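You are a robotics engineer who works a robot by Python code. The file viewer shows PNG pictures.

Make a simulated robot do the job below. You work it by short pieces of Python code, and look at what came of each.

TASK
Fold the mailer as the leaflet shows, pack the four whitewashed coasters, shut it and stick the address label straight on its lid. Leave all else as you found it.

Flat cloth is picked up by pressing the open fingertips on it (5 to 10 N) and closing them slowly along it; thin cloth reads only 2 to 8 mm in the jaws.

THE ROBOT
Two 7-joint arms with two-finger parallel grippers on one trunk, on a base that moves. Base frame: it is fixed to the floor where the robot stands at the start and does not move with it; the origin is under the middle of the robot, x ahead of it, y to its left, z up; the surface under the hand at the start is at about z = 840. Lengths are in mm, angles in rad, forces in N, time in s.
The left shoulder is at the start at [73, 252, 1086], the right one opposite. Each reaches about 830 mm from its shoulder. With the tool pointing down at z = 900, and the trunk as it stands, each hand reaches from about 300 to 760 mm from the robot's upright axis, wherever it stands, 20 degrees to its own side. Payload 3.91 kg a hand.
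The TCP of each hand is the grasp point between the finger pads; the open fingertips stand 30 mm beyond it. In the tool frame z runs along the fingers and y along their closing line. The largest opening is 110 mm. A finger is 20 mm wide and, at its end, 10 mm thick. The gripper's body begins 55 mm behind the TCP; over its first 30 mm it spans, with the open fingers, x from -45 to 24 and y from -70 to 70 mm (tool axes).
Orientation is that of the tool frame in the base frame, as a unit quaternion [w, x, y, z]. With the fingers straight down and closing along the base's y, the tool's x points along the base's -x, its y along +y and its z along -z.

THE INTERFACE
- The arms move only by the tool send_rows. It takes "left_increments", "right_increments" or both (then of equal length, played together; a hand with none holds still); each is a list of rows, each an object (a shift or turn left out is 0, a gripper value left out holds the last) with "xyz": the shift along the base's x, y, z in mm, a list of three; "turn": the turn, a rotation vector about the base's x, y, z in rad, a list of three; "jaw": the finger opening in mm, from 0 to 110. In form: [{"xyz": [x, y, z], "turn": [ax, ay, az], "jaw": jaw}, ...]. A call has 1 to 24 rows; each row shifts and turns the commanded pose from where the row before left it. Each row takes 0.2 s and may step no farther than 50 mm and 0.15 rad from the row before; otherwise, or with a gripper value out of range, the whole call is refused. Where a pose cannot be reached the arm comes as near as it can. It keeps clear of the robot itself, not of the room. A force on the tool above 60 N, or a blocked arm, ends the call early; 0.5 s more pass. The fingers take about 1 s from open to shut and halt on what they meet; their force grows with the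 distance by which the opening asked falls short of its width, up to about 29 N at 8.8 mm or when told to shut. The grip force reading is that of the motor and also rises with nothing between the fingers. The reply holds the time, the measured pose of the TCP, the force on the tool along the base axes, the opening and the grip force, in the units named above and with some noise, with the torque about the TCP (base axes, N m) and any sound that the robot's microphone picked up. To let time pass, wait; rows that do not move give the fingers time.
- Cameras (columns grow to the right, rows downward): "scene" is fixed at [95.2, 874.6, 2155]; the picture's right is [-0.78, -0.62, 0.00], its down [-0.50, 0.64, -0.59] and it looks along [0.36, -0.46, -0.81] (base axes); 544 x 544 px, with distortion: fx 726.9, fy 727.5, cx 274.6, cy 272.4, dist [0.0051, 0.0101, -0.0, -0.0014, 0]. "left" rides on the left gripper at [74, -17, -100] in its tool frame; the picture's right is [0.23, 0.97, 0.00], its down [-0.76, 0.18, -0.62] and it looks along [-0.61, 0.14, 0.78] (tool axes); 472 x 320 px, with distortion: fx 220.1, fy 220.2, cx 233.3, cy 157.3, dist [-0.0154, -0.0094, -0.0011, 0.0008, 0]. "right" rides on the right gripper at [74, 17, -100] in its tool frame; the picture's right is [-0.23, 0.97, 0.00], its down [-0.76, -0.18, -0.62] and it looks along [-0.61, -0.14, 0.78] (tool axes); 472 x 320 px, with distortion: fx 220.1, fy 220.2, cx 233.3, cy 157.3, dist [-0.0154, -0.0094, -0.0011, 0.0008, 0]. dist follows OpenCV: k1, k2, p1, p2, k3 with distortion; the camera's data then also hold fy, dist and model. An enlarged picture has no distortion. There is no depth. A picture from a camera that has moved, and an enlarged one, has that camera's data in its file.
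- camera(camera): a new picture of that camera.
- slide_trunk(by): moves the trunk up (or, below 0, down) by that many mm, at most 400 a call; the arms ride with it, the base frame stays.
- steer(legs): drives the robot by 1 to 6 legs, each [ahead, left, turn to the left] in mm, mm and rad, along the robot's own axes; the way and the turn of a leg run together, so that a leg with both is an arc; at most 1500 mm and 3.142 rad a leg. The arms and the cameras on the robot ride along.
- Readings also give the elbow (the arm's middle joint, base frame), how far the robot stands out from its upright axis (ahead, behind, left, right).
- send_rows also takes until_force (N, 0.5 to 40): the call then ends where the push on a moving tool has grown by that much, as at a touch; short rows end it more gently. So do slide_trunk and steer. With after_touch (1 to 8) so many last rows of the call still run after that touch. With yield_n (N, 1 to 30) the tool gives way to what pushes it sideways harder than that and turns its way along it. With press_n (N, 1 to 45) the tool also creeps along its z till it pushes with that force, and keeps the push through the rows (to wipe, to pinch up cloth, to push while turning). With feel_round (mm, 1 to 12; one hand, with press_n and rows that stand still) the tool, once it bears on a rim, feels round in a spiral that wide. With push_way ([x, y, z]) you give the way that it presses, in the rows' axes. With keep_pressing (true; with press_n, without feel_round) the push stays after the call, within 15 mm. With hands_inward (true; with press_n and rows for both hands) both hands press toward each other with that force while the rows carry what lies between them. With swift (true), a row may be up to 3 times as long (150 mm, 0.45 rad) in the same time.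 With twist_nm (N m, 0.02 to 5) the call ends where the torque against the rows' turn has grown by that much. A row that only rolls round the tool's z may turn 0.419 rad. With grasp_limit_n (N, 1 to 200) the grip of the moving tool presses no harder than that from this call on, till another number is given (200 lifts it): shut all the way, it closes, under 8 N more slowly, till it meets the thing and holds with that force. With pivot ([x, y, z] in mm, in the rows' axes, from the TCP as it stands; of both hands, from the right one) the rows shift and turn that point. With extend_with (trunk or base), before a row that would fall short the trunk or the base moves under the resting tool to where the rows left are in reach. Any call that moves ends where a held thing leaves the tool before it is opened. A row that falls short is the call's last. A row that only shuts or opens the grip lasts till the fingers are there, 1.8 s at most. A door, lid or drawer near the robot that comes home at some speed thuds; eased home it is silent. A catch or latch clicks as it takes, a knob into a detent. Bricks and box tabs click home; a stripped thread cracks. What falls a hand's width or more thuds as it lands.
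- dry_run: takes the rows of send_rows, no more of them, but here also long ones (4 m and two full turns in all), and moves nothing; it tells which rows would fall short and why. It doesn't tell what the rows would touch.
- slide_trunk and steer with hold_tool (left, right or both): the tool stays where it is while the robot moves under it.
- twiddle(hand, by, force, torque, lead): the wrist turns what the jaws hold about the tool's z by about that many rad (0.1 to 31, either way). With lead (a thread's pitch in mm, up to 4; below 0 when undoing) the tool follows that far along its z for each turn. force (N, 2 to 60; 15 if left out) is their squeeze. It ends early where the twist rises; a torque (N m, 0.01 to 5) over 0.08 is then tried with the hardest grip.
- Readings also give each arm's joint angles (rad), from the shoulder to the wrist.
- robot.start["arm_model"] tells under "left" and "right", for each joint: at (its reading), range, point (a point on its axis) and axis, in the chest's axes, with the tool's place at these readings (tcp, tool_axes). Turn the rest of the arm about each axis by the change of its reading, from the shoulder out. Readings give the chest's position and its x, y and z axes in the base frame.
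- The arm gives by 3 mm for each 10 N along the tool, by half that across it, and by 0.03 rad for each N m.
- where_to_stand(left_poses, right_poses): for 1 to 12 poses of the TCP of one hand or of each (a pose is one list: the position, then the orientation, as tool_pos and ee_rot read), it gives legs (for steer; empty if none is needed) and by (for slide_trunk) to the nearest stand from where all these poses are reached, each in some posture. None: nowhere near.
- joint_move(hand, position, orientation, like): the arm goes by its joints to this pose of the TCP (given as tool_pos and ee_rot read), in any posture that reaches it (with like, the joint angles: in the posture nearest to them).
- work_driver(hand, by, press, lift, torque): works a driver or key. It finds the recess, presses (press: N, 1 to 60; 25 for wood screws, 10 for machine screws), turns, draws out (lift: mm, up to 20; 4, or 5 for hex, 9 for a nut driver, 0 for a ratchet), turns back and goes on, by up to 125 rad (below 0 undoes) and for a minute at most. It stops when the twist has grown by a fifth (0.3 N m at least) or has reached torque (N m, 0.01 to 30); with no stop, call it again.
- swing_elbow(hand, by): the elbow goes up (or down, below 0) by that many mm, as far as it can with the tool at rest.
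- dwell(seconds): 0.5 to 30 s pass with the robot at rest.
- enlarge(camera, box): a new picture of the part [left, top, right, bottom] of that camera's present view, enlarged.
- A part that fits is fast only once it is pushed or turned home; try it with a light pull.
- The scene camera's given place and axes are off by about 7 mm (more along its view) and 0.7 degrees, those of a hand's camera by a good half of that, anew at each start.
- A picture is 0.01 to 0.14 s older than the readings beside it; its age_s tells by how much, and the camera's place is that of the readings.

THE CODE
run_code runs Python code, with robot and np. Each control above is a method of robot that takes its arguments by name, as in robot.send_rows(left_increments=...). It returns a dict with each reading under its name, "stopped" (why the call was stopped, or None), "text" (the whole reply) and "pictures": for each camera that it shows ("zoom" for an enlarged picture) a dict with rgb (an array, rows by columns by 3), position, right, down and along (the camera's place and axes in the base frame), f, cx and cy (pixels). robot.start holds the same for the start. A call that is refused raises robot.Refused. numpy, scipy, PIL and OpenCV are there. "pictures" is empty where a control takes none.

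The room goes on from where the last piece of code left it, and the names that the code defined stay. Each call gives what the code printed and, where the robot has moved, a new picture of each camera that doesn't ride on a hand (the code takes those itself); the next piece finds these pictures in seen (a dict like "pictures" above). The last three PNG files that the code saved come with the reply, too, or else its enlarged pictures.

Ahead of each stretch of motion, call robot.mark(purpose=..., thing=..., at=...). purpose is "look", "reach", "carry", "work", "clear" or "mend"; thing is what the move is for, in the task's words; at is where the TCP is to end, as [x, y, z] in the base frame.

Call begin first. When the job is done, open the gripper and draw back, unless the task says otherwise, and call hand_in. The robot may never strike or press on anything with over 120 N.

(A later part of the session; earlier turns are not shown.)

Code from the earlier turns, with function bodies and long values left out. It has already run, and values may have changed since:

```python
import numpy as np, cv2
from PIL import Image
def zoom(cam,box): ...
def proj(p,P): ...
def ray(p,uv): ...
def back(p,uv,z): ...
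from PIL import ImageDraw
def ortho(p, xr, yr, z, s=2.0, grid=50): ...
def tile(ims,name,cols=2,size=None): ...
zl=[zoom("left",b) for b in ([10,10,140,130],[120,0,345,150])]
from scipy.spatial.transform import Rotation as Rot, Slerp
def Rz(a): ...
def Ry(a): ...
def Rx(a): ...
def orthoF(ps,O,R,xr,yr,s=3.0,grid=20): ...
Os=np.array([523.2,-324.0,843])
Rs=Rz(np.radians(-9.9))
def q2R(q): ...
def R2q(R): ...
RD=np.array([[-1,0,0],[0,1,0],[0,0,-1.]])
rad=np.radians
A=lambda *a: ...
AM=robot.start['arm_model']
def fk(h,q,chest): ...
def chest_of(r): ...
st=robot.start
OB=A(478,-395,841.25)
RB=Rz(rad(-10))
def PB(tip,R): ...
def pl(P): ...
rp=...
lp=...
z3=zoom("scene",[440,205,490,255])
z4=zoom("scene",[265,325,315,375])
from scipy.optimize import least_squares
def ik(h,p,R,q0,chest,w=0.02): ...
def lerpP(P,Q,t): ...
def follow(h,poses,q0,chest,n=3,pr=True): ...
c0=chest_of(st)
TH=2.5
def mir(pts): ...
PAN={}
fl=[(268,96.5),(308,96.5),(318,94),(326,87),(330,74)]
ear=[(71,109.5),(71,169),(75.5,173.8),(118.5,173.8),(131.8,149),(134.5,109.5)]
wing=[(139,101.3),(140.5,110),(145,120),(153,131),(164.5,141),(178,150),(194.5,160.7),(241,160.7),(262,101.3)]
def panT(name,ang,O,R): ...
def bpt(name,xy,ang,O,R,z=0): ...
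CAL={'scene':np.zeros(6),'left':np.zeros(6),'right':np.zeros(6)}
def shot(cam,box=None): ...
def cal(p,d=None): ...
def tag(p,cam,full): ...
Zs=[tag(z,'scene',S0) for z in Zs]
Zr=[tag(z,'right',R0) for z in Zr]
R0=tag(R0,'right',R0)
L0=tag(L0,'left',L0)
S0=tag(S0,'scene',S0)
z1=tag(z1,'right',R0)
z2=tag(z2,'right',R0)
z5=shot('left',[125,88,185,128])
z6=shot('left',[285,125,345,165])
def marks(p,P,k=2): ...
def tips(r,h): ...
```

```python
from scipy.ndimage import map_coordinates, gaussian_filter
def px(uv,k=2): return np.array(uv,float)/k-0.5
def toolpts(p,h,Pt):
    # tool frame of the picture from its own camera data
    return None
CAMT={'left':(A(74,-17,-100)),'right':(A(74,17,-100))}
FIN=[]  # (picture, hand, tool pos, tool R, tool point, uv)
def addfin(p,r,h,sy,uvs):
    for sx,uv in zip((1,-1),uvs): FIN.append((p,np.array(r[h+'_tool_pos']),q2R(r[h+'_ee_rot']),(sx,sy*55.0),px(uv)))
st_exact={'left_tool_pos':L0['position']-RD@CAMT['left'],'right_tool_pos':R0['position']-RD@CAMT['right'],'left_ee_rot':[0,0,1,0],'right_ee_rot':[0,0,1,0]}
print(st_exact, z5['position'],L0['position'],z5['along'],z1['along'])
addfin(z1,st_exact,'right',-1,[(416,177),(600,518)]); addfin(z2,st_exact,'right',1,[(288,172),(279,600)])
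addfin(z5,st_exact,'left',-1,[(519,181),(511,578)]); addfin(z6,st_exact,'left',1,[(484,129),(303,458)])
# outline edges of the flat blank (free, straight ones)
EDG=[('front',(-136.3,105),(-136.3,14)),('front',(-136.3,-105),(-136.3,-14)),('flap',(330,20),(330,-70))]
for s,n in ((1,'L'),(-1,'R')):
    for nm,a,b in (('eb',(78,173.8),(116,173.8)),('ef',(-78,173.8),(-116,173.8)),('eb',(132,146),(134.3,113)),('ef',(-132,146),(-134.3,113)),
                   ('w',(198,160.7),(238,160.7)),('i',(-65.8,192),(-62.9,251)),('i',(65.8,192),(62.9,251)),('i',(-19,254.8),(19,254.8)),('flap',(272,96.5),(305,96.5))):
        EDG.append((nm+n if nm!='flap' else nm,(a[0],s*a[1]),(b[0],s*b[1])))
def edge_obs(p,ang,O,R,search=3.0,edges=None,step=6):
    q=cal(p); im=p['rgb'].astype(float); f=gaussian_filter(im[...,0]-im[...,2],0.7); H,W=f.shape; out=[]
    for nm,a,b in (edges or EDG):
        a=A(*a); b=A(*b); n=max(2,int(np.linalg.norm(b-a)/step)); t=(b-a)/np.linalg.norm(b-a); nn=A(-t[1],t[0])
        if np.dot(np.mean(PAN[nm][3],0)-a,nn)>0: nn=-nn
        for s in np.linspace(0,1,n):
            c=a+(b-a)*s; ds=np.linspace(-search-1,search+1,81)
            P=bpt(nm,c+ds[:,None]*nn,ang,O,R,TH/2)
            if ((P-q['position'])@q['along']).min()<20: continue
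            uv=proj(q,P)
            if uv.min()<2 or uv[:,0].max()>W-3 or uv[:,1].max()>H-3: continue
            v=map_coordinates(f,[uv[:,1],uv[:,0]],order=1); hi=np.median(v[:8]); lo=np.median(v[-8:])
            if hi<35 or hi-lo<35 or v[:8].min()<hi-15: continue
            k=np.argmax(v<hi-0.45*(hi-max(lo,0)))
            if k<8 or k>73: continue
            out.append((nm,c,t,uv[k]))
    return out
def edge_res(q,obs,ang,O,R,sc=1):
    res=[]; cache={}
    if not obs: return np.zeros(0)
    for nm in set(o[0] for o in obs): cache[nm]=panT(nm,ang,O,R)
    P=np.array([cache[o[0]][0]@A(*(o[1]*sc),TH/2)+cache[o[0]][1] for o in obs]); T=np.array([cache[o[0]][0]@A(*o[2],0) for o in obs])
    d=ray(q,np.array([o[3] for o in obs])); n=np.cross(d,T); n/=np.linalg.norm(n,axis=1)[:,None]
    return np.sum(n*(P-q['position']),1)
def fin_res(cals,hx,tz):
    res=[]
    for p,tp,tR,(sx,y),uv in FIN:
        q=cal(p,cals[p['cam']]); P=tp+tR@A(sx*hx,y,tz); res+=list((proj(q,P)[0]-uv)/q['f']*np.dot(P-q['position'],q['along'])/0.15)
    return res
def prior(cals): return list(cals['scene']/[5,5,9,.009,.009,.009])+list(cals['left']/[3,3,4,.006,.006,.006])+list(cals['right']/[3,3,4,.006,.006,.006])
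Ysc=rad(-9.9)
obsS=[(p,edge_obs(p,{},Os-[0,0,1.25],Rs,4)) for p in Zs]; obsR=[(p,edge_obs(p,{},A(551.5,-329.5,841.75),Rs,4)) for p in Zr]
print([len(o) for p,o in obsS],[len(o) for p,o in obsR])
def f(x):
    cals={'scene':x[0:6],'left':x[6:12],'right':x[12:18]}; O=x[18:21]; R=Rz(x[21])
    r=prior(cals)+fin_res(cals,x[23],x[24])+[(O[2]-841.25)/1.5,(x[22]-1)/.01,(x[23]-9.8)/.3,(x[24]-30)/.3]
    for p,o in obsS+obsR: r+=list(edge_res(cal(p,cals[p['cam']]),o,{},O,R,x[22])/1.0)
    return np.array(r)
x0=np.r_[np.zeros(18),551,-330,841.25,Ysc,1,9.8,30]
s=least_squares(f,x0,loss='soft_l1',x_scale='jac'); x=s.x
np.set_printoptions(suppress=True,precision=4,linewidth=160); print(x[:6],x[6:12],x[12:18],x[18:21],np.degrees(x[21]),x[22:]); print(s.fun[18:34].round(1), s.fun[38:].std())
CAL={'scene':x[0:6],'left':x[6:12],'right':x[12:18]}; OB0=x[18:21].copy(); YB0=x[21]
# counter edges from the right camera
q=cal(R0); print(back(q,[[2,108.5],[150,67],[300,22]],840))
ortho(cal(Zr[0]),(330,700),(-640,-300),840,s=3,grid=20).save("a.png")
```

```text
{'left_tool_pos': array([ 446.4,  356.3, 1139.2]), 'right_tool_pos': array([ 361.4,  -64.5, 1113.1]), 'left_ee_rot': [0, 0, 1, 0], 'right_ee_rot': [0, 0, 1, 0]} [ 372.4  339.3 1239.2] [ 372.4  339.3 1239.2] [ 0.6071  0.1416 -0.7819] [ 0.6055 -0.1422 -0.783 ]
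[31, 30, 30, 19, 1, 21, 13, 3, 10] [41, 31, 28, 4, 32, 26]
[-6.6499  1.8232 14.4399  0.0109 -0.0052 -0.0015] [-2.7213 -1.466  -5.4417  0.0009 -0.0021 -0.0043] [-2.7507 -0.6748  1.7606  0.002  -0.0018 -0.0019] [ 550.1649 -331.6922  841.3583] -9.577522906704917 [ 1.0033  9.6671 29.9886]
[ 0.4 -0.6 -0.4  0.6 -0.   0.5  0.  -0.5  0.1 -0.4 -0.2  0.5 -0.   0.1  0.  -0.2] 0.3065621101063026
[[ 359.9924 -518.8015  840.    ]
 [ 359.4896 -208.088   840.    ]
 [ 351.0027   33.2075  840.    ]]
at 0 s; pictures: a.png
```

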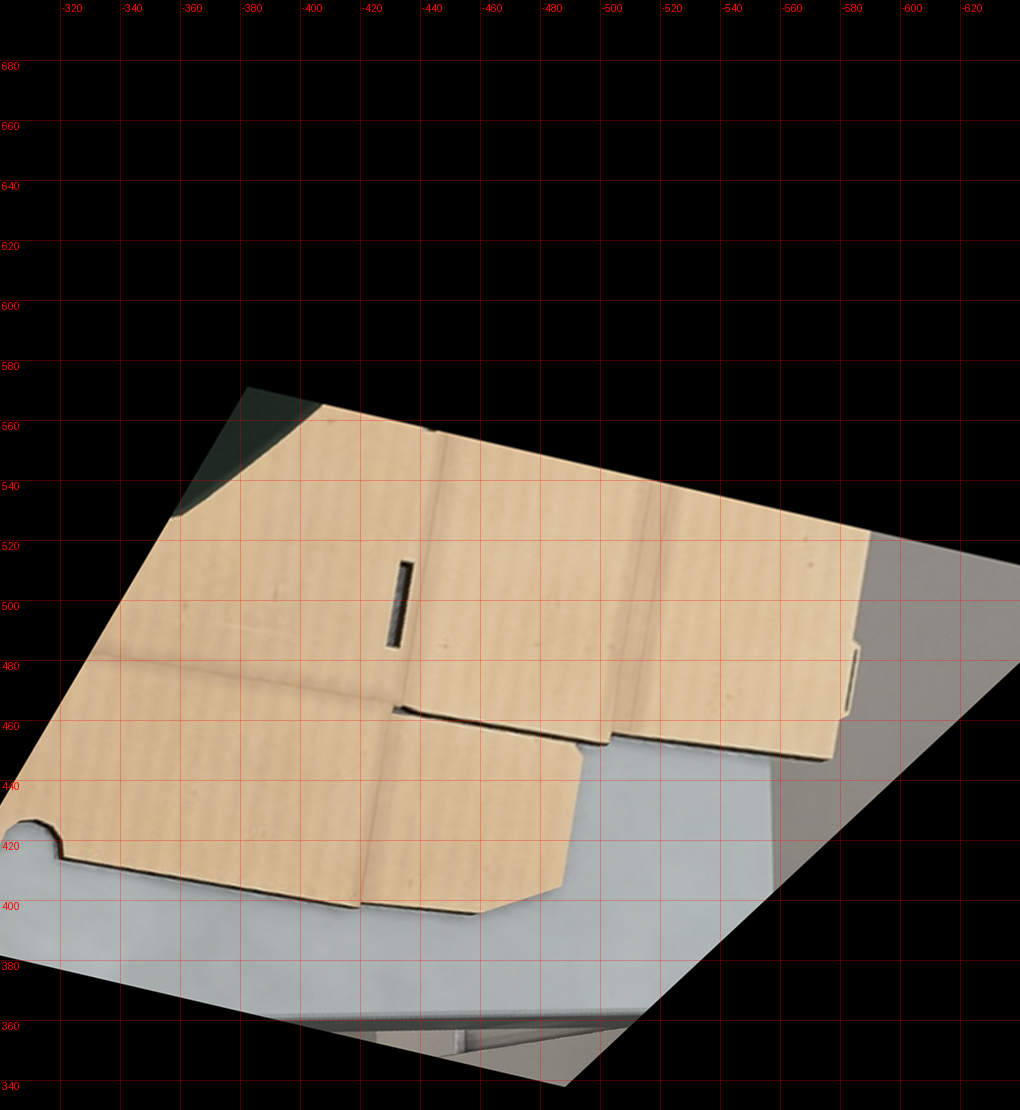

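```python
Zl=[shot('left',[x,y,x+118,y+80]) for x,y in ((10,10),(10,60),(115,0),(115,65),(190,0),(190,70),(250,25),(240,85))]
RF=Rz(np.pi)@RD
OB=A(479,-401,841.3); RB=Rz(YB0)
def wingpose(th,ph,dl=12,dg=20,gx=200,d=57,back_=0):
    ang={'back':th,'lid':ph-th,'wR':dl}; Rp,tp=panT('wR',ang,OB,RB)
    R=Rp@Rz(rad(-dg))@Rx(rad(90))@RF
    return Rp@A(gx,-101.3-d,0)+tp-back_*R[:,2],R
seq=[PB((-150,-85,60),Ry(rad(-18))@RD),PB((-137,-85,-33),Ry(rad(-18))@RD),PB((-58,-85,42),Ry(rad(-18))@RD),PB((-110,-130,110),Rx(rad(15))@Rz(rad(45))@RD),
     PB((50,-230,110),Rx(rad(45))@Rz(rad(120))@RD),wingpose(0,0,back_=45),wingpose(0,0),wingpose(60,60),wingpose(115,65),wingpose(90,65,back_=50),
     PB((85,-160,35),Rx(rad(50))@RF),PB((27,-103,35),Rx(rad(50))@RF),PB((-85,-160,35),Rx(rad(50))@RF),PB((-27,-103,35),Rx(rad(50))@RF),PB((-20,-225,-20),Rx(rad(45))@RF),PB((-20,-110,110),Rx(rad(45))@RF),PB((-20,-110,20),RF)]
ch=(c0[0]+[0,-400,0],c0[1])
qs=follow('right',seq,st['right_joint angles'],ch)
def rows_from(P0,poses,jaws=None):
    rows=[]; cur=P0
    for i,P in enumerate(poses):
        row={'xyz':[float(v) for v in P[0]-cur[0]],'turn':[float(v) for v in Rot.from_matrix(P[1]@cur[1].T).as_rotvec()]}
        if jaws is not None and jaws[i] is not None: row['jaw']=float(np.clip(jaws[i],0,110))
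        rows.append(row); cur=P
    return rows
sh=A(0,400,0)
r=robot.dry_run(right_increments=rows_from((A(360,-65,1113),RD),[(p+sh,R) for p,R in seq])); print(r['text'])
```

```text
r [ 308. -458.  930.] err 0.0 0.00 [ 2.43  0.28 -1.71  2.46 -1.64  1.52 -0.8 ] elbow [ 385. -715. 1187.] wrist [ 250. -449. 1110.]
r [ 321. -460.  837.] err 0.0 0.00 [ 2.24  0.25 -1.95  2.41 -1.97  1.47 -0.76] elbow [ 401. -707. 1120.] wrist [ 263. -451. 1017.]
r [ 399. -474.  912.] err 0.0 0.00 [ 2.35  0.43 -1.78  2.26 -1.75  1.48 -1.13] elbow [ 380. -763. 1157.] wrist [ 341. -464. 1092.]
r [ 348. -519.  980.] err 0.0 0.00 [ 2.26  0.81 -1.44  2.4  -1.37  1.4  -2.16] elbow [ 319. -873. 1129.] wrist [ 339. -567. 1164.]
r [ 487. -657.  973.] err 66.0 0.49 [ 2.74  1.14 -2.54  2.21 -2.55  0.03 -2.97] elbow [ 213. -947. 1158.] wrist [ 397. -738. 1023.]
r [ 628. -627.  862.] err 39.8 0.58 [ 2.45  0.72 -2.46  1.46 -2.83 -0.47 -2.97] elbow [ 327. -858. 1154.] wrist [ 571. -756.  993.]
r [ 650. -589.  853.] err 36.9 0.56 [ 2.38  0.62 -2.4   1.37 -2.83 -0.44 -2.97] elbow [ 352. -828. 1141.] wrist [ 592. -717.  983.]
r [ 575. -576.  962.] err 105.8 1.00 [ 2.88  0.13 -2.54  2.3  -2.83  1.34 -2.97] elbow [ 327. -676. 1302.] wrist [ 355. -513. 1041.]
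r [ 507. -565.  966.] err 109.9 0.91 [ 2.89 -0.08 -2.54  2.48 -2.83  1.68 -2.95] elbow [ 324. -609. 1302.] wrist [ 282. -506. 1014.]
r [ 512. -613.  961.] err 124.0 1.01 [ 2.86  0.06 -2.54  2.48 -2.83  1.67 -2.97] elbow [ 333. -654. 1296.] wrist [ 293. -521. 1020.]
r [ 532. -596.  896.] err 62.1 0.52 [ 2.59  0.66 -2.54  1.66 -2.83 -0.62 -2.97] elbow [ 326. -843. 1191.] wrist [ 541. -706. 1017.]
r [ 485. -530.  896.] err 59.1 0.38 [ 2.73  0.55 -2.54  2.05 -2.83 -0.14 -2.97] elbow [ 324. -811. 1238.] wrist [ 453. -612. 1040.]
r [ 365. -567.  896.] err 98.1 0.35 [ 2.84  0.57 -2.54  2.48 -2.83  0.27 -2.97] elbow [ 305. -818. 1261.] wrist [ 329. -595. 1049.]
r [ 431. -521.  896.] err 61.8 0.33 [ 2.82  0.52 -2.54  2.29 -2.83  0.1  -2.97] elbow [ 314. -803. 1261.] wrist [ 384. -589. 1050.]
r [ 418. -640.  843.] err 123.3 0.65 [ 2.63  0.67 -2.54  2.44 -2.83  0.58 -2.97] elbow [ 320. -845. 1200.] wrist [ 331. -613.  998.]
r [ 437. -527.  973.] err 62.2 0.28 [ 2.94  0.59 -2.54  2.24 -2.83 -0.11 -2.97] elbow [ 284. -824. 1281.] wrist [ 404. -608. 1095.]
r [ 441. -506.  891.] err 85.4 0.53 [ 2.94 -0.06 -2.54  2.41 -2.49  0.53 -2.97] elbow [ 315. -615. 1314.] wrist [ 306. -498. 1029.]
right hand would fall short: row 5, 6, 7, 8, 9, 10, 11, 12, 13, 14, 15, 16, 17 (row 5: joint 7 at its end (1 is at the shoulder); short by 116.0 mm and 0.82 rad; another posture of the arm reaches the last pose; with extend_with the robot looks for a place from which the rows are in reach)
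at 0 s; pictures: scene, 074_zoom.png, 076_zoom.png, 078_zoom.png
```

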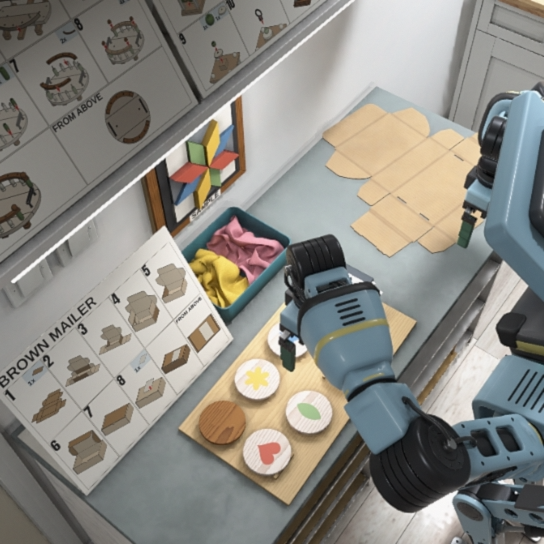

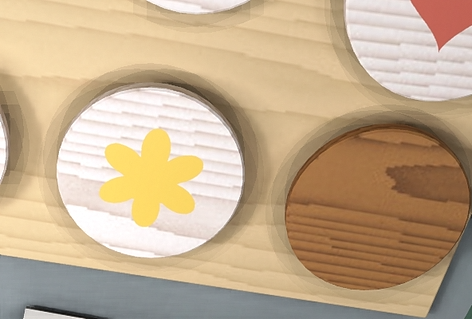

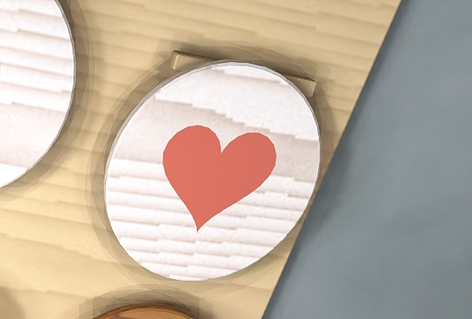

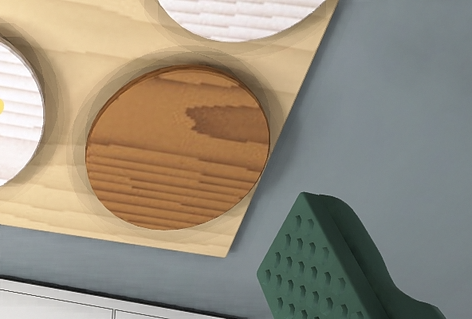

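```python
seq[3]=PB((-110,-150,110),Rx(rad(20))@Rz(rad(-30))@RD); seq[4]=PB((50,-230,110),Rx(rad(50))@Rz(rad(-110))@RD)
qs=follow('right',seq,st['right_joint angles'],ch)
r=robot.dry_run(right_increments=rows_from((A(360,-65,1113),RD),[(p+sh,R) for p,R in seq])); print(r['text'])
qL=A(2.297,0.337,1.059,1.967,1.15,-2.011,1.368)
for q in (qL,qL*[1,1,1,1,1,1,-1],qL*[1,1,-1,1,-1,1,-1],qL*[1,1,1,1,-1,1,1],qL*[1,1,-1,1,1,-1,1]):
    p,R,_,_=fk('left',q,c0); print(q,p.round(0),R.round(2).tolist())
```

```text
r [ 308. -458.  930.] err 0.0 0.00 [ 2.43  0.28 -1.71  2.46 -1.64  1.52 -0.8 ] elbow [ 385. -715. 1187.] wrist [ 250. -449. 1110.]
r [ 321. -460.  837.] err 0.0 0.00 [ 2.24  0.25 -1.95  2.41 -1.97  1.47 -0.76] elbow [ 401. -707. 1120.] wrist [ 263. -451. 1017.]
r [ 399. -474.  912.] err 0.0 0.00 [ 2.35  0.43 -1.78  2.26 -1.75  1.48 -1.13] elbow [ 380. -763. 1157.] wrist [ 341. -464. 1092.]
r [ 344. -541.  979.] err 0.0 0.00 [ 2.23  0.96 -1.42  2.45 -1.36  1.33 -0.94] elbow [ 286. -907. 1118.] wrist [ 333. -605. 1158.]
r [ 486. -659.  971.] err 0.0 0.00 [ 1.93  1.27 -1.35  1.92 -0.94  1.04 -0.58] elbow [ 198. -961. 1071.] wrist [ 462. -802. 1093.]
r [ 628. -627.  862.] err 0.0 0.00 [ 1.52  0.95 -1.26  1.46 -0.34  0.54 -0.16] elbow [ 259. -905.  973.] wrist [ 535. -789.  899.]
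r [ 650. -589.  853.] err 0.0 0.00 [ 1.54  0.83 -1.28  1.38 -0.39  0.51 -0.13] elbow [ 285. -878.  962.] wrist [ 557. -751.  890.]
r [ 575. -576.  962.] err 0.0 0.00 [ 1.05  0.82 -0.6   1.78 -0.51  0.47 -1.07] elbow [ 212. -883.  889.] wrist [ 482. -738.  924.]
r [ 507. -565.  966.] err 0.0 0.00 [ 0.84  0.87 -0.49  2.03 -0.52  0.39 -1.17] elbow [ 164. -898.  880.] wrist [ 418. -727.  923.]
r [ 512. -613.  961.] err 0.0 0.00 [ 0.76  0.91 -0.36  1.96 -0.46  0.53 -1.2 ] elbow [ 147. -908.  885.] wrist [ 423. -775.  918.]
r [ 532. -596.  896.] err 0.0 0.00 [ 1.69  1.02 -1.23  1.78 -1.15  0.95  0.69] elbow [ 258. -921. 1016.] wrist [ 508. -739. 1018.]
r [ 485. -530.  896.] err 0.0 0.00 [ 1.69  0.98 -1.28  2.01 -1.37  0.84  0.99] elbow [ 267. -913. 1011.] wrist [ 461. -673. 1018.]
r [ 365. -567.  896.] err 0.0 0.00 [ 1.58  1.33 -1.27  2.42 -1.43  0.71  1.07] elbow [ 171. -968. 1039.] wrist [ 341. -711. 1018.]
r [ 431. -521.  896.] err 0.0 0.00 [ 1.63  1.05 -1.26  2.21 -1.5   0.8   1.16] elbow [ 246. -927. 1009.] wrist [ 407. -664. 1018.]
r [ 418. -640.  843.] err 0.0 0.00 [ 1.48  1.33 -1.23  2.13 -1.25  0.82  0.69] elbow [ 164. -969. 1033.] wrist [ 396. -773.  977.]
r [ 437. -527.  973.] err 0.0 0.00 [ 1.82  1.02 -1.16  2.21 -1.39  1.03  1.28] elbow [ 265. -921. 1042.] wrist [ 415. -660. 1107.]
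r [ 441. -506.  891.] err 0.0 0.00 [ 2.2   0.56 -1.7   2.   -1.53  1.47  1.6 ] elbow [ 369. -805. 1111.] wrist [ 441. -506. 1081.]
every row is in reach
[ 2.297  0.337  1.059  1.967  1.15  -2.011  1.368] [ 281.  520. 1404.] [[-0.53, 0.64, 0.56], [-0.84, -0.34, -0.42], [-0.08, -0.69, 0.72]]
[ 2.297  0.337  1.059  1.967  1.15  -2.011 -1.368] [ 281.  520. 1404.] [[0.74, -0.37, 0.56], [0.64, 0.64, -0.42], [-0.2, 0.67, 0.72]]
[ 2.297  0.337 -1.059  1.967 -1.15  -2.011 -1.368] [ 388.  208. 1425.] [[-0.93, -0.32, 0.15], [0.32, -0.57, 0.75], [-0.16, 0.75, 0.64]]
[ 2.297  0.337  1.059  1.967 -1.15  -2.011  1.368] [ 283.  665. 1126.] [[0.74, 0.37, 0.57], [0.2, -0.92, 0.34], [0.65, -0.14, -0.75]]
[ 2.297  0.337 -1.059  1.967  1.15   2.011  1.368] [ 258.  210. 1373.] [[-0.79, -0.3, -0.53], [-0.3, -0.57, 0.76], [-0.53, 0.76, 0.36]]
at 0 s; pictures: scene
```

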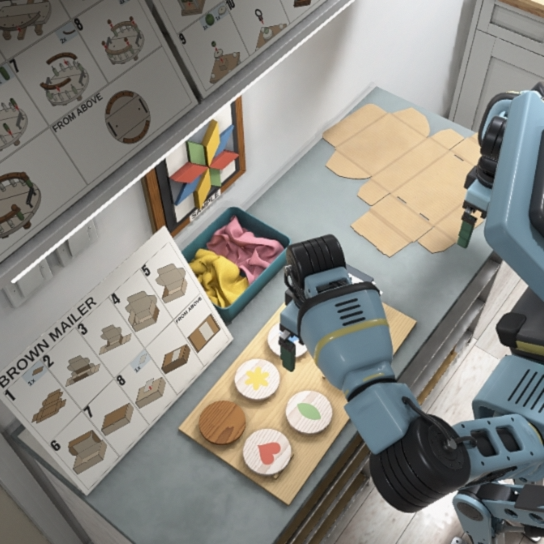

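```python
def PB0(tip,R):
    R=Rz(YB0)@R; return OB0+Rz(YB0)@np.array(tip,float)-30*R[:,2], R
lseq=[PB0((0,60,80),RD),PB0((0,60,1),RD),PB((0,60,1),RD),PB((0,100,100),Rx(rad(-30))@RD),PB((85,160,35),Rx(rad(-50))@RD),PB((27,103,35),Rx(rad(-50))@RD),PB((-85,160,35),Rx(rad(-50))@RD),PB((0,235,10),Rx(rad(-45))@RD),PB((0,110,110),Rx(rad(-45))@RD),PB((0,110,20),RD)]
r=robot.dry_run(left_increments=rows_from((A(446,355.5,1140),RD),[(p+sh,R) for p,R in lseq])); print(r['text'])
rng=np.random.default_rng(0); rg=np.array(AM['left']['range'])
sol=[]
for k in range(14):
    q,e,er,pts=ik('left',*lseq[0],rng.uniform(rg[:,0],rg[:,1]),ch,w=0.002)
    if e<1 and er<.02: sol.append(q); print(q.round(2),pts[3].round(0))
```

```text
left hand would fall short: row 1, 2, 3, 4, 10 (row 1: joint 2 at its end (1 is at the shoulder); short by 51.0 mm and 0.017 rad; another posture of the arm reaches the last pose; with extend_with the robot looks for a place from which the rows are in reach)
[ 2.33  0.47 -1.73  1.52 -1.37  1.52 -2.28] [ 377.  -25. 1150.]
[ 2.33  0.47 -1.73  1.52 -1.37  1.52 -2.28] [ 377.  -25. 1151.]
[ 2.3   0.47 -1.69  1.52  1.74 -1.55  0.87] [ 378.  -23. 1143.]
[ 2.33  0.47 -1.73  1.52 -1.37  1.52 -2.28] [ 377.  -25. 1151.]
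[ 2.27  0.47 -1.65  1.52  1.72 -1.57  0.87] [ 379.  -23. 1136.]
at 0 s; pictures: scene
```

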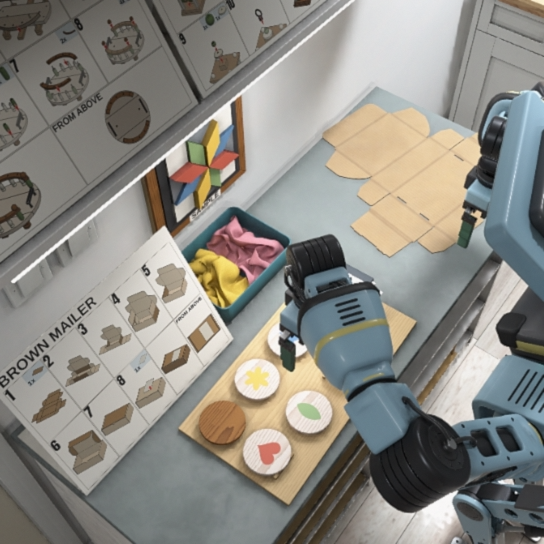

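```python
qL=A(2.3,0.47,-1.69,1.52,1.74,-1.55,0.87); q0=np.array(st['left_joint angles'])
for t in np.linspace(0,1,7):
    p,R,pts,_=fk('left',q0+(qL-q0)*t,ch); print(p.round(0),R[:,2].round(2),pts[3].round(0))
robot.mark(purpose="reach",thing="mailer",at=[446,-35,1140])
r=robot.steer(legs=[[0,-390,0]]); print(r['text'])
LAST=r
Rp1=shot('right'); Lp1=shot('left'); tile([Lp1['rgb'],Rp1['rgb']],"a.png",1,2)
```

```text
[ 446.  -44. 1140.] [-0. -0. -1.] [ 177.  100. 1285.]
[ 419.   78. 1107.] [ 0.1  -0.18 -0.98] [ 104.  158. 1218.]
[ 417.  111. 1021.] [ 0.13 -0.39 -0.91] [  93.  184. 1120.]
[460.  49. 943.] [ 0.06 -0.55 -0.83] [ 147.  174. 1039.]
[514. -73. 914.] [-0.07 -0.56 -0.82] [ 240.  131. 1012.]
[ 544. -197.  924.] [-0.14 -0.37 -0.92] [ 330.   62. 1052.]
[ 560. -273.  951.] [ 0.  0. -1.] [ 378.  -24. 1143.]
t: 3.9
left_tool_pos: [445.0, -40.9, 1138.6]
left_ee_rot: [0.0, -0.003, 1.0, 0.001]
left_contact_force: [0.5, -0.9, -0.4]
left_moment: [0.05, -0.02, 0.02]
left_gripper_width: 110.2
left_finger_force: 0.1
left_joint angles: [0.157, 2.246, 0.707, 1.747, 2.224, -1.656, 0.569]
left_elbow: [174.3, 103.2, 1285.6]
right_tool_pos: [361.5, -462.2, 1112.5]
right_ee_rot: [0.0, -0.001, 1.0, 0.0]
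right_contact_force: [0.5, -0.3, 0.1]
right_moment: [0.01, -0.03, 0.0]
right_gripper_width: 110.2
right_finger_force: 0.0
right_joint angles: [2.297, 0.337, -1.059, 1.967, -1.15, 2.011, -1.368]
right_elbow: [390.3, -734.7, 1160.3]
trunk travel left (down, up): [-350.0, 164.0]
robot x, y, heading: [-3.1, -399.9, 0.007]
stands out: [497.0, 306.0, 579.0, 407.0]
chest position: [56.1, -398.4, 1095.2]
chest axes: [[0.8595, 0.0045, -0.5112], [-0.0047, 1.0, 0.0008], [0.5111, 0.0017, 0.8595]]
at 4 s; pictures: scene, a.png
```

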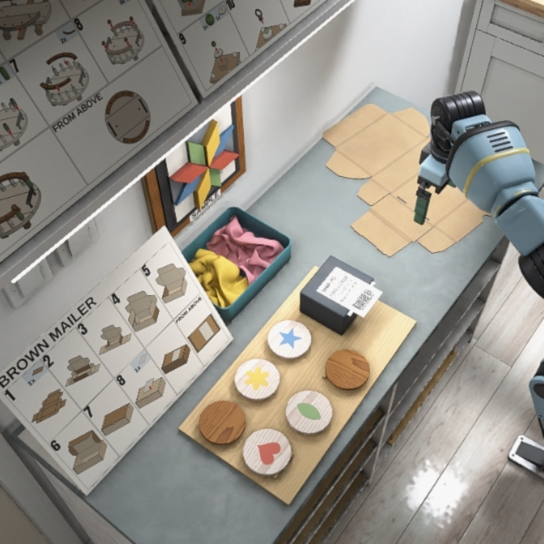

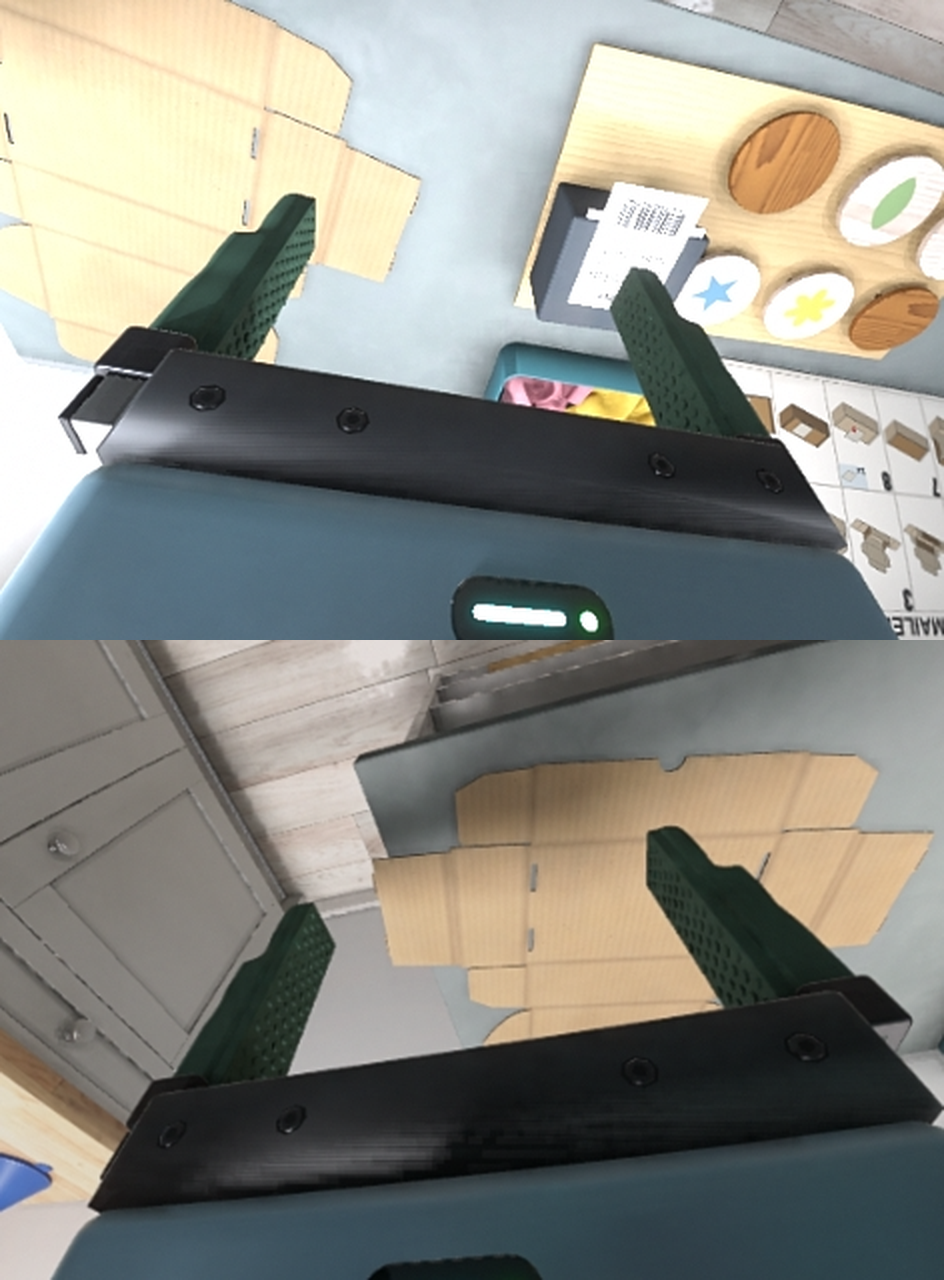

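```python
Zr1=[shot('right',[x,y,x+118,y+80]) for x,y in ((170,45),(175,120),(260,40),(352,45),(352,90),(220,150))]
Zl1=[shot('left',[x,y,x+118,y+80]) for x,y in ((100,0),(110,70),(0,80),(0,0))]
Zs1=[shot('scene',[x,y,x+90,y+90]) for x,y in ((315,90),(315,140),(345,180),(400,180),(380,90))]
Zl1b=[shot('left',[x,y,x+118,y+80]) for x,y in ((255,85),(335,110),(354,50),(260,15))]
def edge_obs2(p,O,R,search=5): return edge_obs(p,{},O,R,search)
# groups of pictures share one noisy pose reading
GR=[[(p,edge_obs2(p,OB0,Rz(YB0))) for p in G] for G in (Zs+Zs1,Zr,Zr1,Zl1)]
print([sum(len(o) for p,o in G) for G in GR])
def f(x):
    cals={'scene':x[0:6],'left':x[6:12],'right':x[12:18]}; O=x[18:21]; R=Rz(x[21])
    r=prior(cals)+fin_res(cals,x[23],x[24])+[(O[2]-841.25)/2.5,(x[22]-1)/.01,(x[23]-9.8)/.3,(x[24]-30)/.3]
    for g,G in enumerate(GR):
        n=x[25+6*(g-1):25+6*g] if g else np.zeros(6)
        if g: r+=list(n/[.6,.6,.6,.002,.002,.002])
        for p,o in G: r+=list(edge_res(cal(p,cals[p['cam']]+n),o,{},O,R,x[22])/1.0)
    return np.array(r)
x0=np.r_[x[:25],np.zeros(18)]
s=least_squares(f,x0,loss='soft_l1',x_scale='jac'); x=s.x
print(x[:6],x[6:12],x[12:18],x[18:21],np.degrees(x[21]),x[22:25]); print(x[25:].reshape(-1,6)); print(s.fun[18:34].round(1), s.fun[38:].std())
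CAL={'scene':x[0:6].copy(),'left':x[6:12].copy(),'right':x[12:18].copy()}; OB0=x[18:21].copy(); YB0=x[21]
print('corner',back(cal(Rp1),[[178,60],[230,165]],840))
def plane(q,a,b):
    d=ray(q,[a,b]); n=np.cross(d[0],d[1]); n/=np.linalg.norm(n); return n,n@q['position']
n1,d1=plane(cal(S0),(344+835/5.44,0),(344+1088/5.44,115/5.44)); n2,d2=plane(cal(Rp1),(0,1065/2-320),(110/2,1155/2-320))
print('cabinet top edge',np.linalg.solve(np.array([n1,n2,[1,0,0]]),[d1,d2,400]))
za=shot('scene',[290,250,390,350]); zb=shot('scene',[190,310,380,500])
tile([za['rgb'],zb['rgb'],Zl1b[0]['rgb'],Zl1b[1]['rgb']],"a.png",2,1.6)
qh,e,er,pts=ik('left',A(560,-273,1060),Rz(YB0)@RD,qL,ch); print(qh)
for t in np.linspace(0,1,7):
    p,R,pts,_=fk('left',q0+(qh-q0)*t,ch); print(p.round(0),R[:,2].round(2),pts[3].round(0))
```

```text
[296, 162, 146, 46]
[-8.8165  1.9169 17.8526  0.0108 -0.0035  0.0001] [-2.4892 -0.6074 -5.3458  0.0064 -0.0033 -0.0044] [-3.0212 -0.4261  1.7674  0.0037 -0.0003 -0.0009] [ 548.7265 -330.1689  841.8249] -9.666132998074094 [ 1.0011  9.6549 29.9977]
[[ 0.4295 -0.251  -0.8489 -0.0001 -0.0006  0.0003]
 [ 0.0726  0.1592  0.1896  0.0011  0.0021  0.0009]
 [-1.0266 -0.1322  0.1327  0.0009 -0.0012 -0.0012]]
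[ 0.5 -0.3 -0.4  1.  -0.2  0.3 -0.1 -0.9  0.2 -0.6 -0.1  0.3 -0.1  0.1  0.2  0.1] 0.3594405677012985
corner [[ 360.8285 -554.2812  840.    ]
 [ 593.4457 -524.1295  840.    ]]
cabinet top edge [ 400.     -772.0241 1049.3464]
[ 2.5152  0.4236 -1.7033  1.3975  1.9296 -1.6732  0.7989]
[ 446.  -44. 1140.] [-0. -0. -1.] [ 177.  100. 1285.]
[ 414.   79. 1120.] [ 0.11 -0.21 -0.97] [ 100.  159. 1216.]
[ 415.  110. 1045.] [ 0.16 -0.46 -0.87] [  92.  184. 1116.]
[466.  46. 985.] [ 0.07 -0.64 -0.77] [ 157.  172. 1042.]
[524. -78. 979.] [-0.09 -0.64 -0.77] [ 257.  126. 1033.]
[ 551. -200. 1012.] [-0.16 -0.41 -0.9 ] [ 340.   52. 1099.]
[ 560. -273. 1060.] [ 0. -0. -1.] [ 364.  -38. 1208.]
at 4 s; pictures: a.png
```

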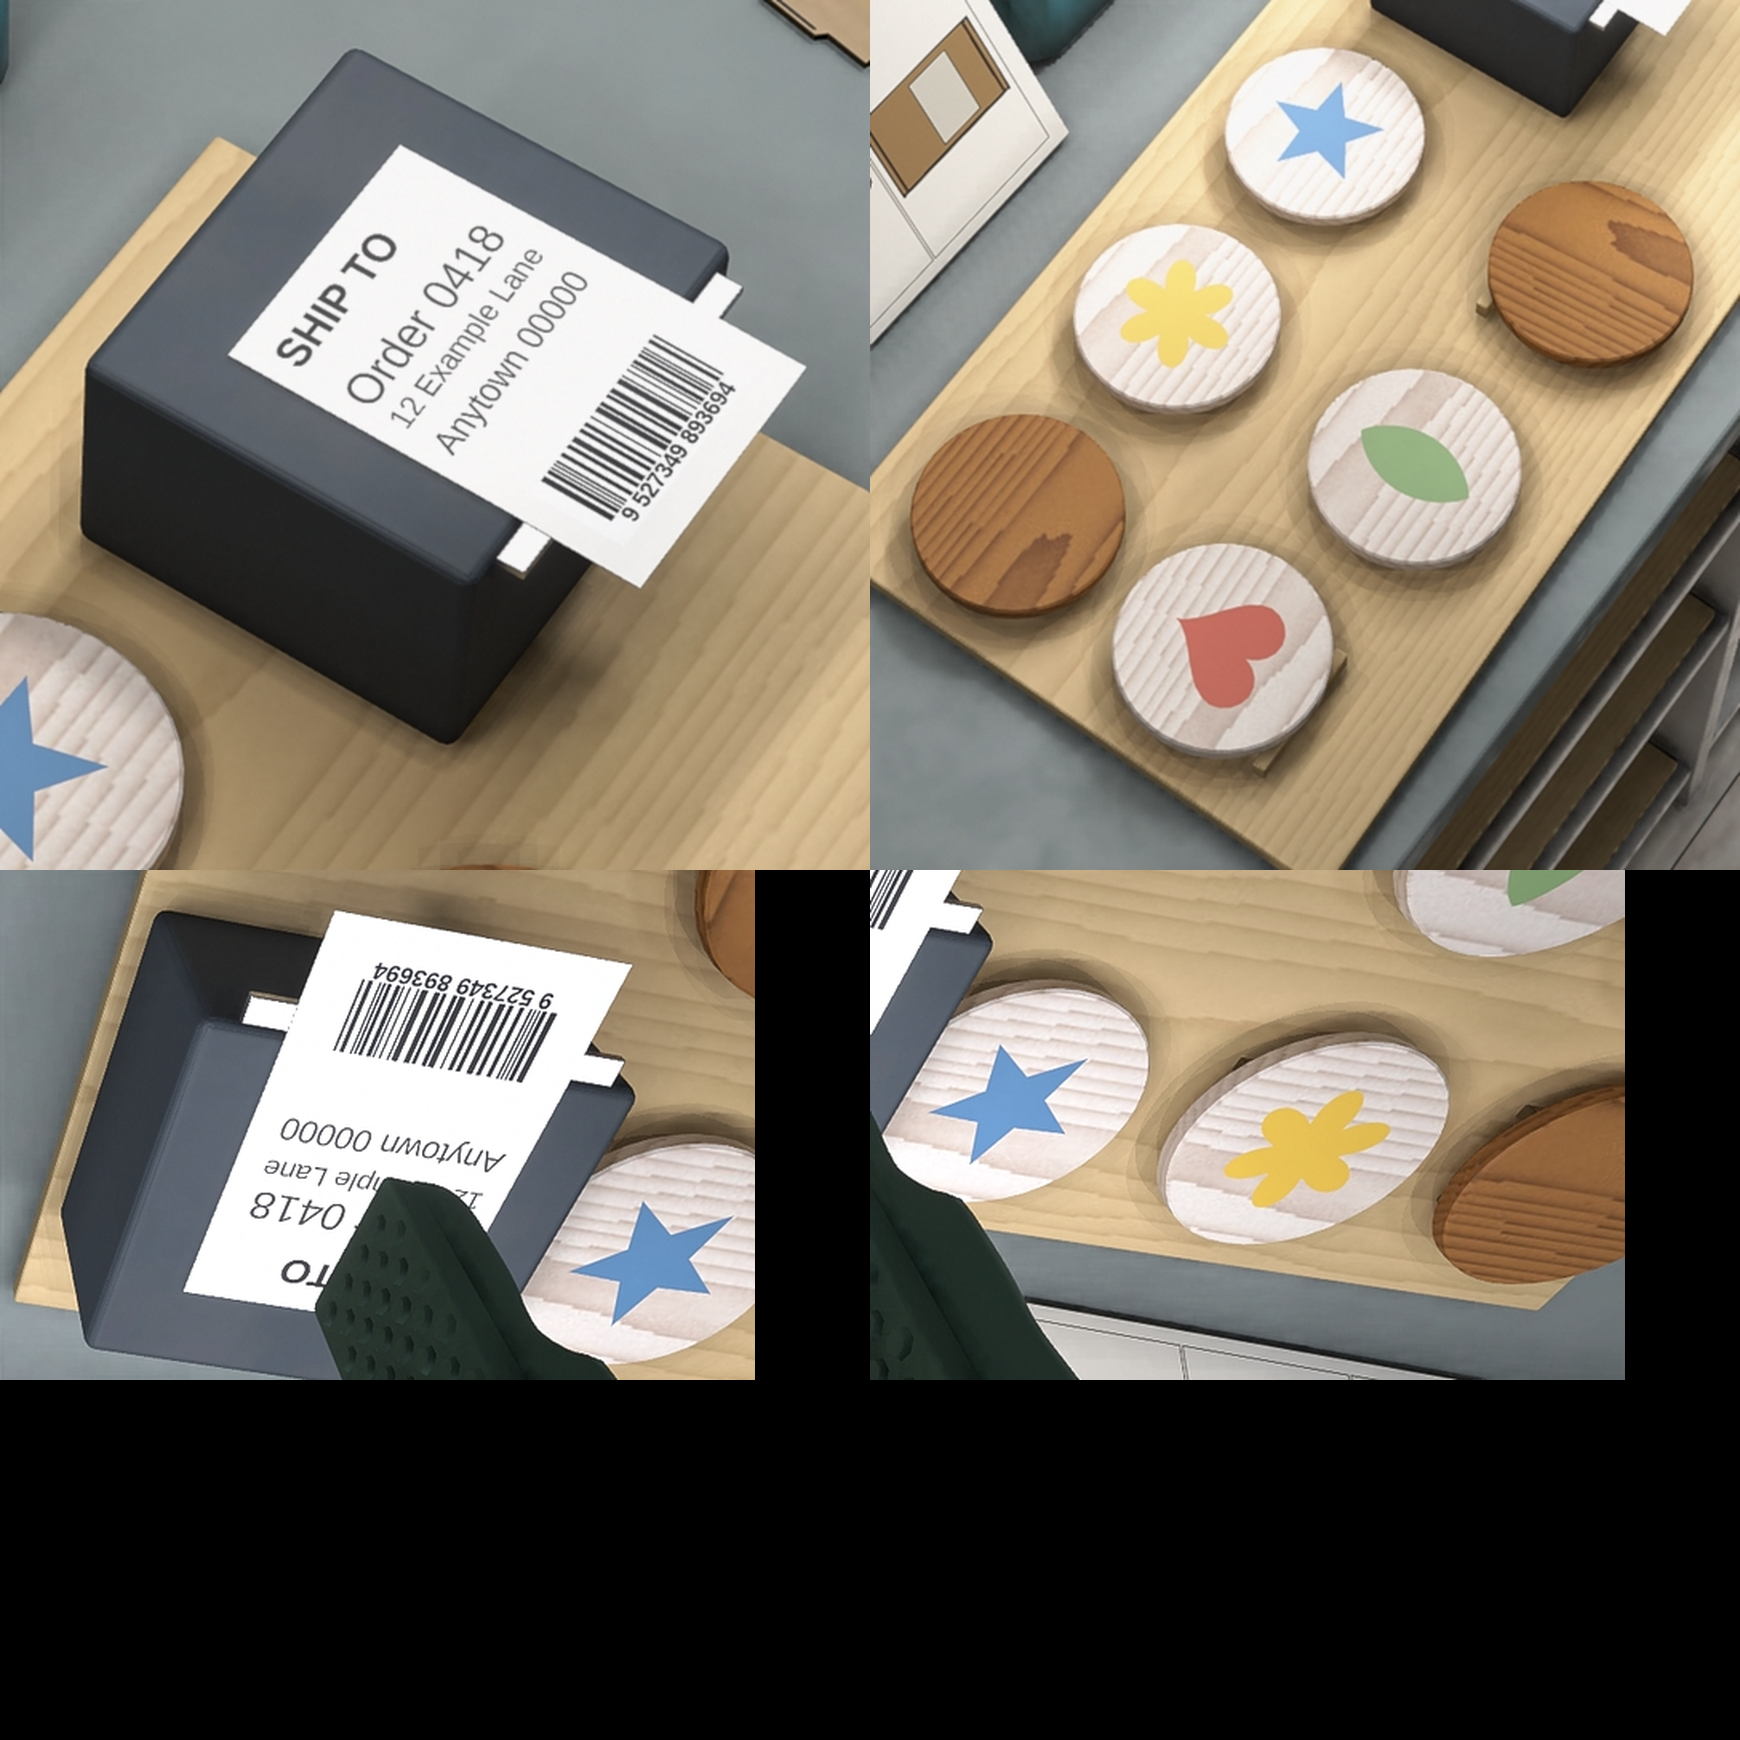

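```python
print(back(cal(Rp1),[[80,0],[141,126]],0), back(cal(R0),[[0,14],[52,90]],0))
ims=[]
for yy in (-1120,-1160):
    Rv=np.array([[0,1,0],[0,0,1],[1,0,0.]])  # up=z, left=x
    for p in (Rp1,S0,R0):
        ims.append(orthoF([cal(p)],A(0,yy,0),Rv,(0,1100),(100,1000),s=0.6,grid=100))
tile(ims,"a.png",3)
def tri(obs):
    M=np.zeros((3,3)); b=np.zeros(3); rs=[]
    for p,uv in obs:
        q=cal(p); d=ray(q,uv)[0]; d/=np.linalg.norm(d); Pm=np.eye(3)-np.outer(d,d); M+=Pm; b+=Pm@q['position']; rs.append((Pm,q['position']))
    X=np.linalg.solve(M,b); return X,[round(float(np.linalg.norm(Pm@(X-c))),1) for Pm,c in rs]
zl0=tag(zl[0],'left',L0)
P16=lambda u,v:px((u,v),1.6); P22=lambda u,v:px((u,v),2.2)
LAB={'nearL':[(za,P16(640,587)),(zl0,P22(577,154)),(Zl1b[0],P16(632,964-870))],
     'nearR':[(za,P16(806,367)),(zl0,P22(219,89)),(Zl1b[0],P16(335,911-870))],
     'farR':[(za,P16(400,144)),(zl0,P22(393,555)),(Zl1b[0],P16(184,1292-870))],
     'farL':[(za,P16(228,354)),(zl0,P22(675,597))],
     'barR':[(za,P16(742,285)),(zl0,P22(213,198)),(Zl1b[0],P16(245,995-870))]}
for k,v in LAB.items(): print(k,tri(v))
```

```text
[[  175.9343 -1139.5741     0.    ]
 [  846.3697 -1174.2832     0.    ]] [[  108.3577 -1165.856      0.    ]
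 [  502.5326 -1172.7834     0.    ]]
nearL (array([459.9545, 151.9754, 924.8527]), [2.2, 2.0, 0.6])
nearR (array([464.5774,  76.3997, 924.5951]), [1.6, 1.3, 0.5])
farR (array([577.2357,  83.0394, 925.5429]), [1.7, 1.6, 0.2])
farL (array([572.5305, 158.6299, 926.1439]), [1.9, 1.9])
barR (array([490.1078,  64.9299, 922.6009]), [1.8, 1.5, 0.5])
at 4 s; pictures: a.png
```

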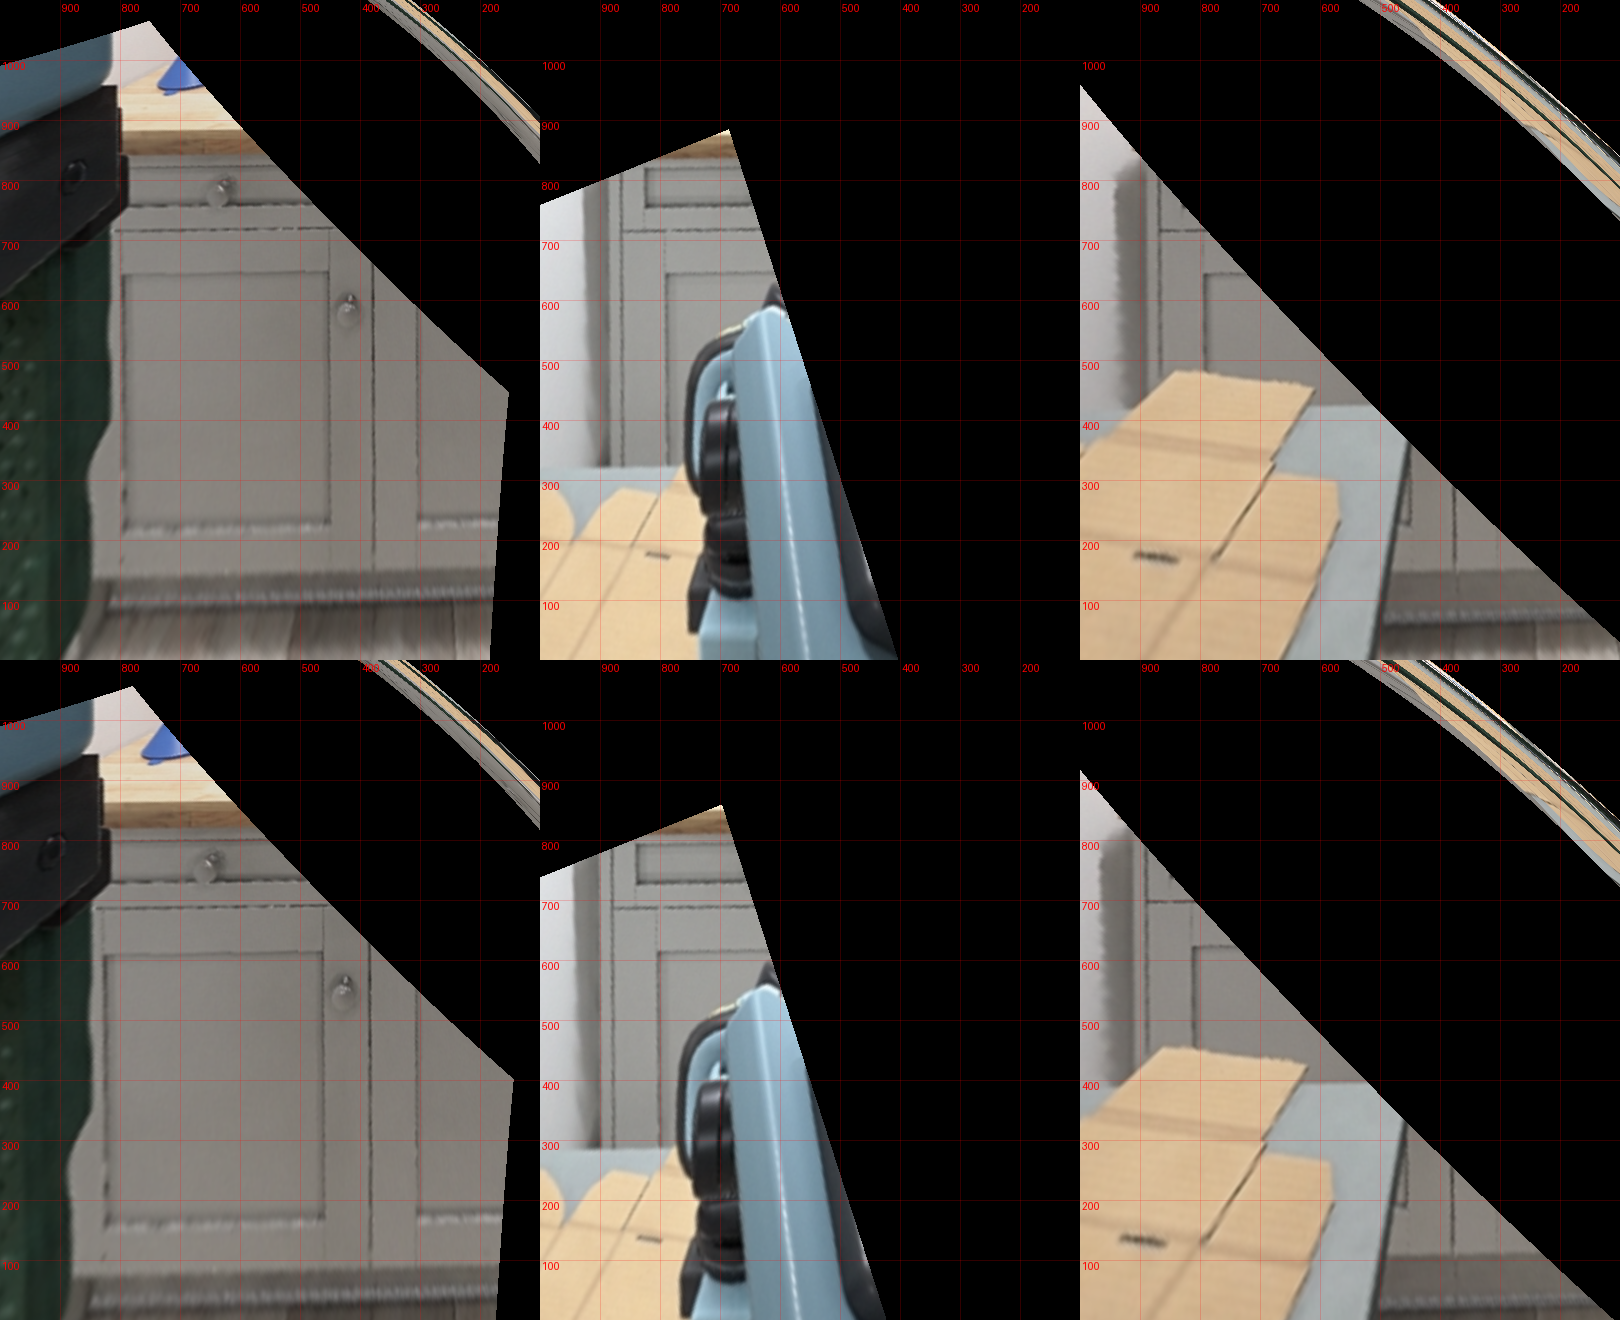

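```python
Ph=(A(555,-268,1105),Rz(YB0)@RD)
qh,e,er,pts=ik('left',*Ph,qL,chest_of(LAST)); print(qh,e)
robot.mark(purpose="reach",thing="mailer base",at=[559,-271,873])
r=robot.joint_move(hand='left',position=[float(v) for v in Ph[0]],orientation=R2q(Ph[1]),like=[float(v) for v in qh]); print(r['text']); LAST=r
Zl2=[shot('left',[x,y,x+118,y+80]) for x,y in ((20,20),(20,90),(160,20),(170,100),(280,40),(350,90))]
Lp2=shot('left'); tile([Lp2['rgb']],"a.png",1,2)
```

```text
[ 2.5948  0.4014 -1.697   1.3328  1.9922 -1.741   0.7659] 0.0020967426096846578
t: 10.3
left_tool_pos: [555.6, -267.1, 1105.3]
left_ee_rot: [0.0, 0.085, 0.996, 0.0]
left_contact_force: [0.2, 0.5, 0.1]
left_moment: [-0.01, 0.02, 0.02]
left_gripper_width: 110.2
left_finger_force: 0.1
left_joint angles: [2.552, 0.407, -1.623, 1.335, 1.944, -1.78, 0.784]
left_elbow: [358.7, -43.9, 1219.8]
right_tool_pos: [360.0, -461.1, 1112.8]
right_ee_rot: [0.0, -0.001, 1.0, 0.0]
right_contact_force: [1.0, 0.0, -0.2]
right_moment: [-0.02, 0.0, -0.02]
right_gripper_width: 110.2
right_finger_force: 0.0
right_joint angles: [2.3, 0.337, -1.059, 1.965, -1.148, 2.011, -1.368]
right_elbow: [390.3, -734.7, 1160.3]
trunk travel left (down, up): [-350.0, 164.0]
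robot x, y, heading: [-3.1, -399.7, 0.007]
stands out: [607.0, 306.0, 425.0, 406.0]
chest position: [56.6, -395.8, 1095.4]
chest axes: [[0.859, 0.0041, -0.512], [-0.0047, 1.0, 0.0], [0.512, 0.0024, 0.859]]
at 10 s; pictures: scene, a.png
```

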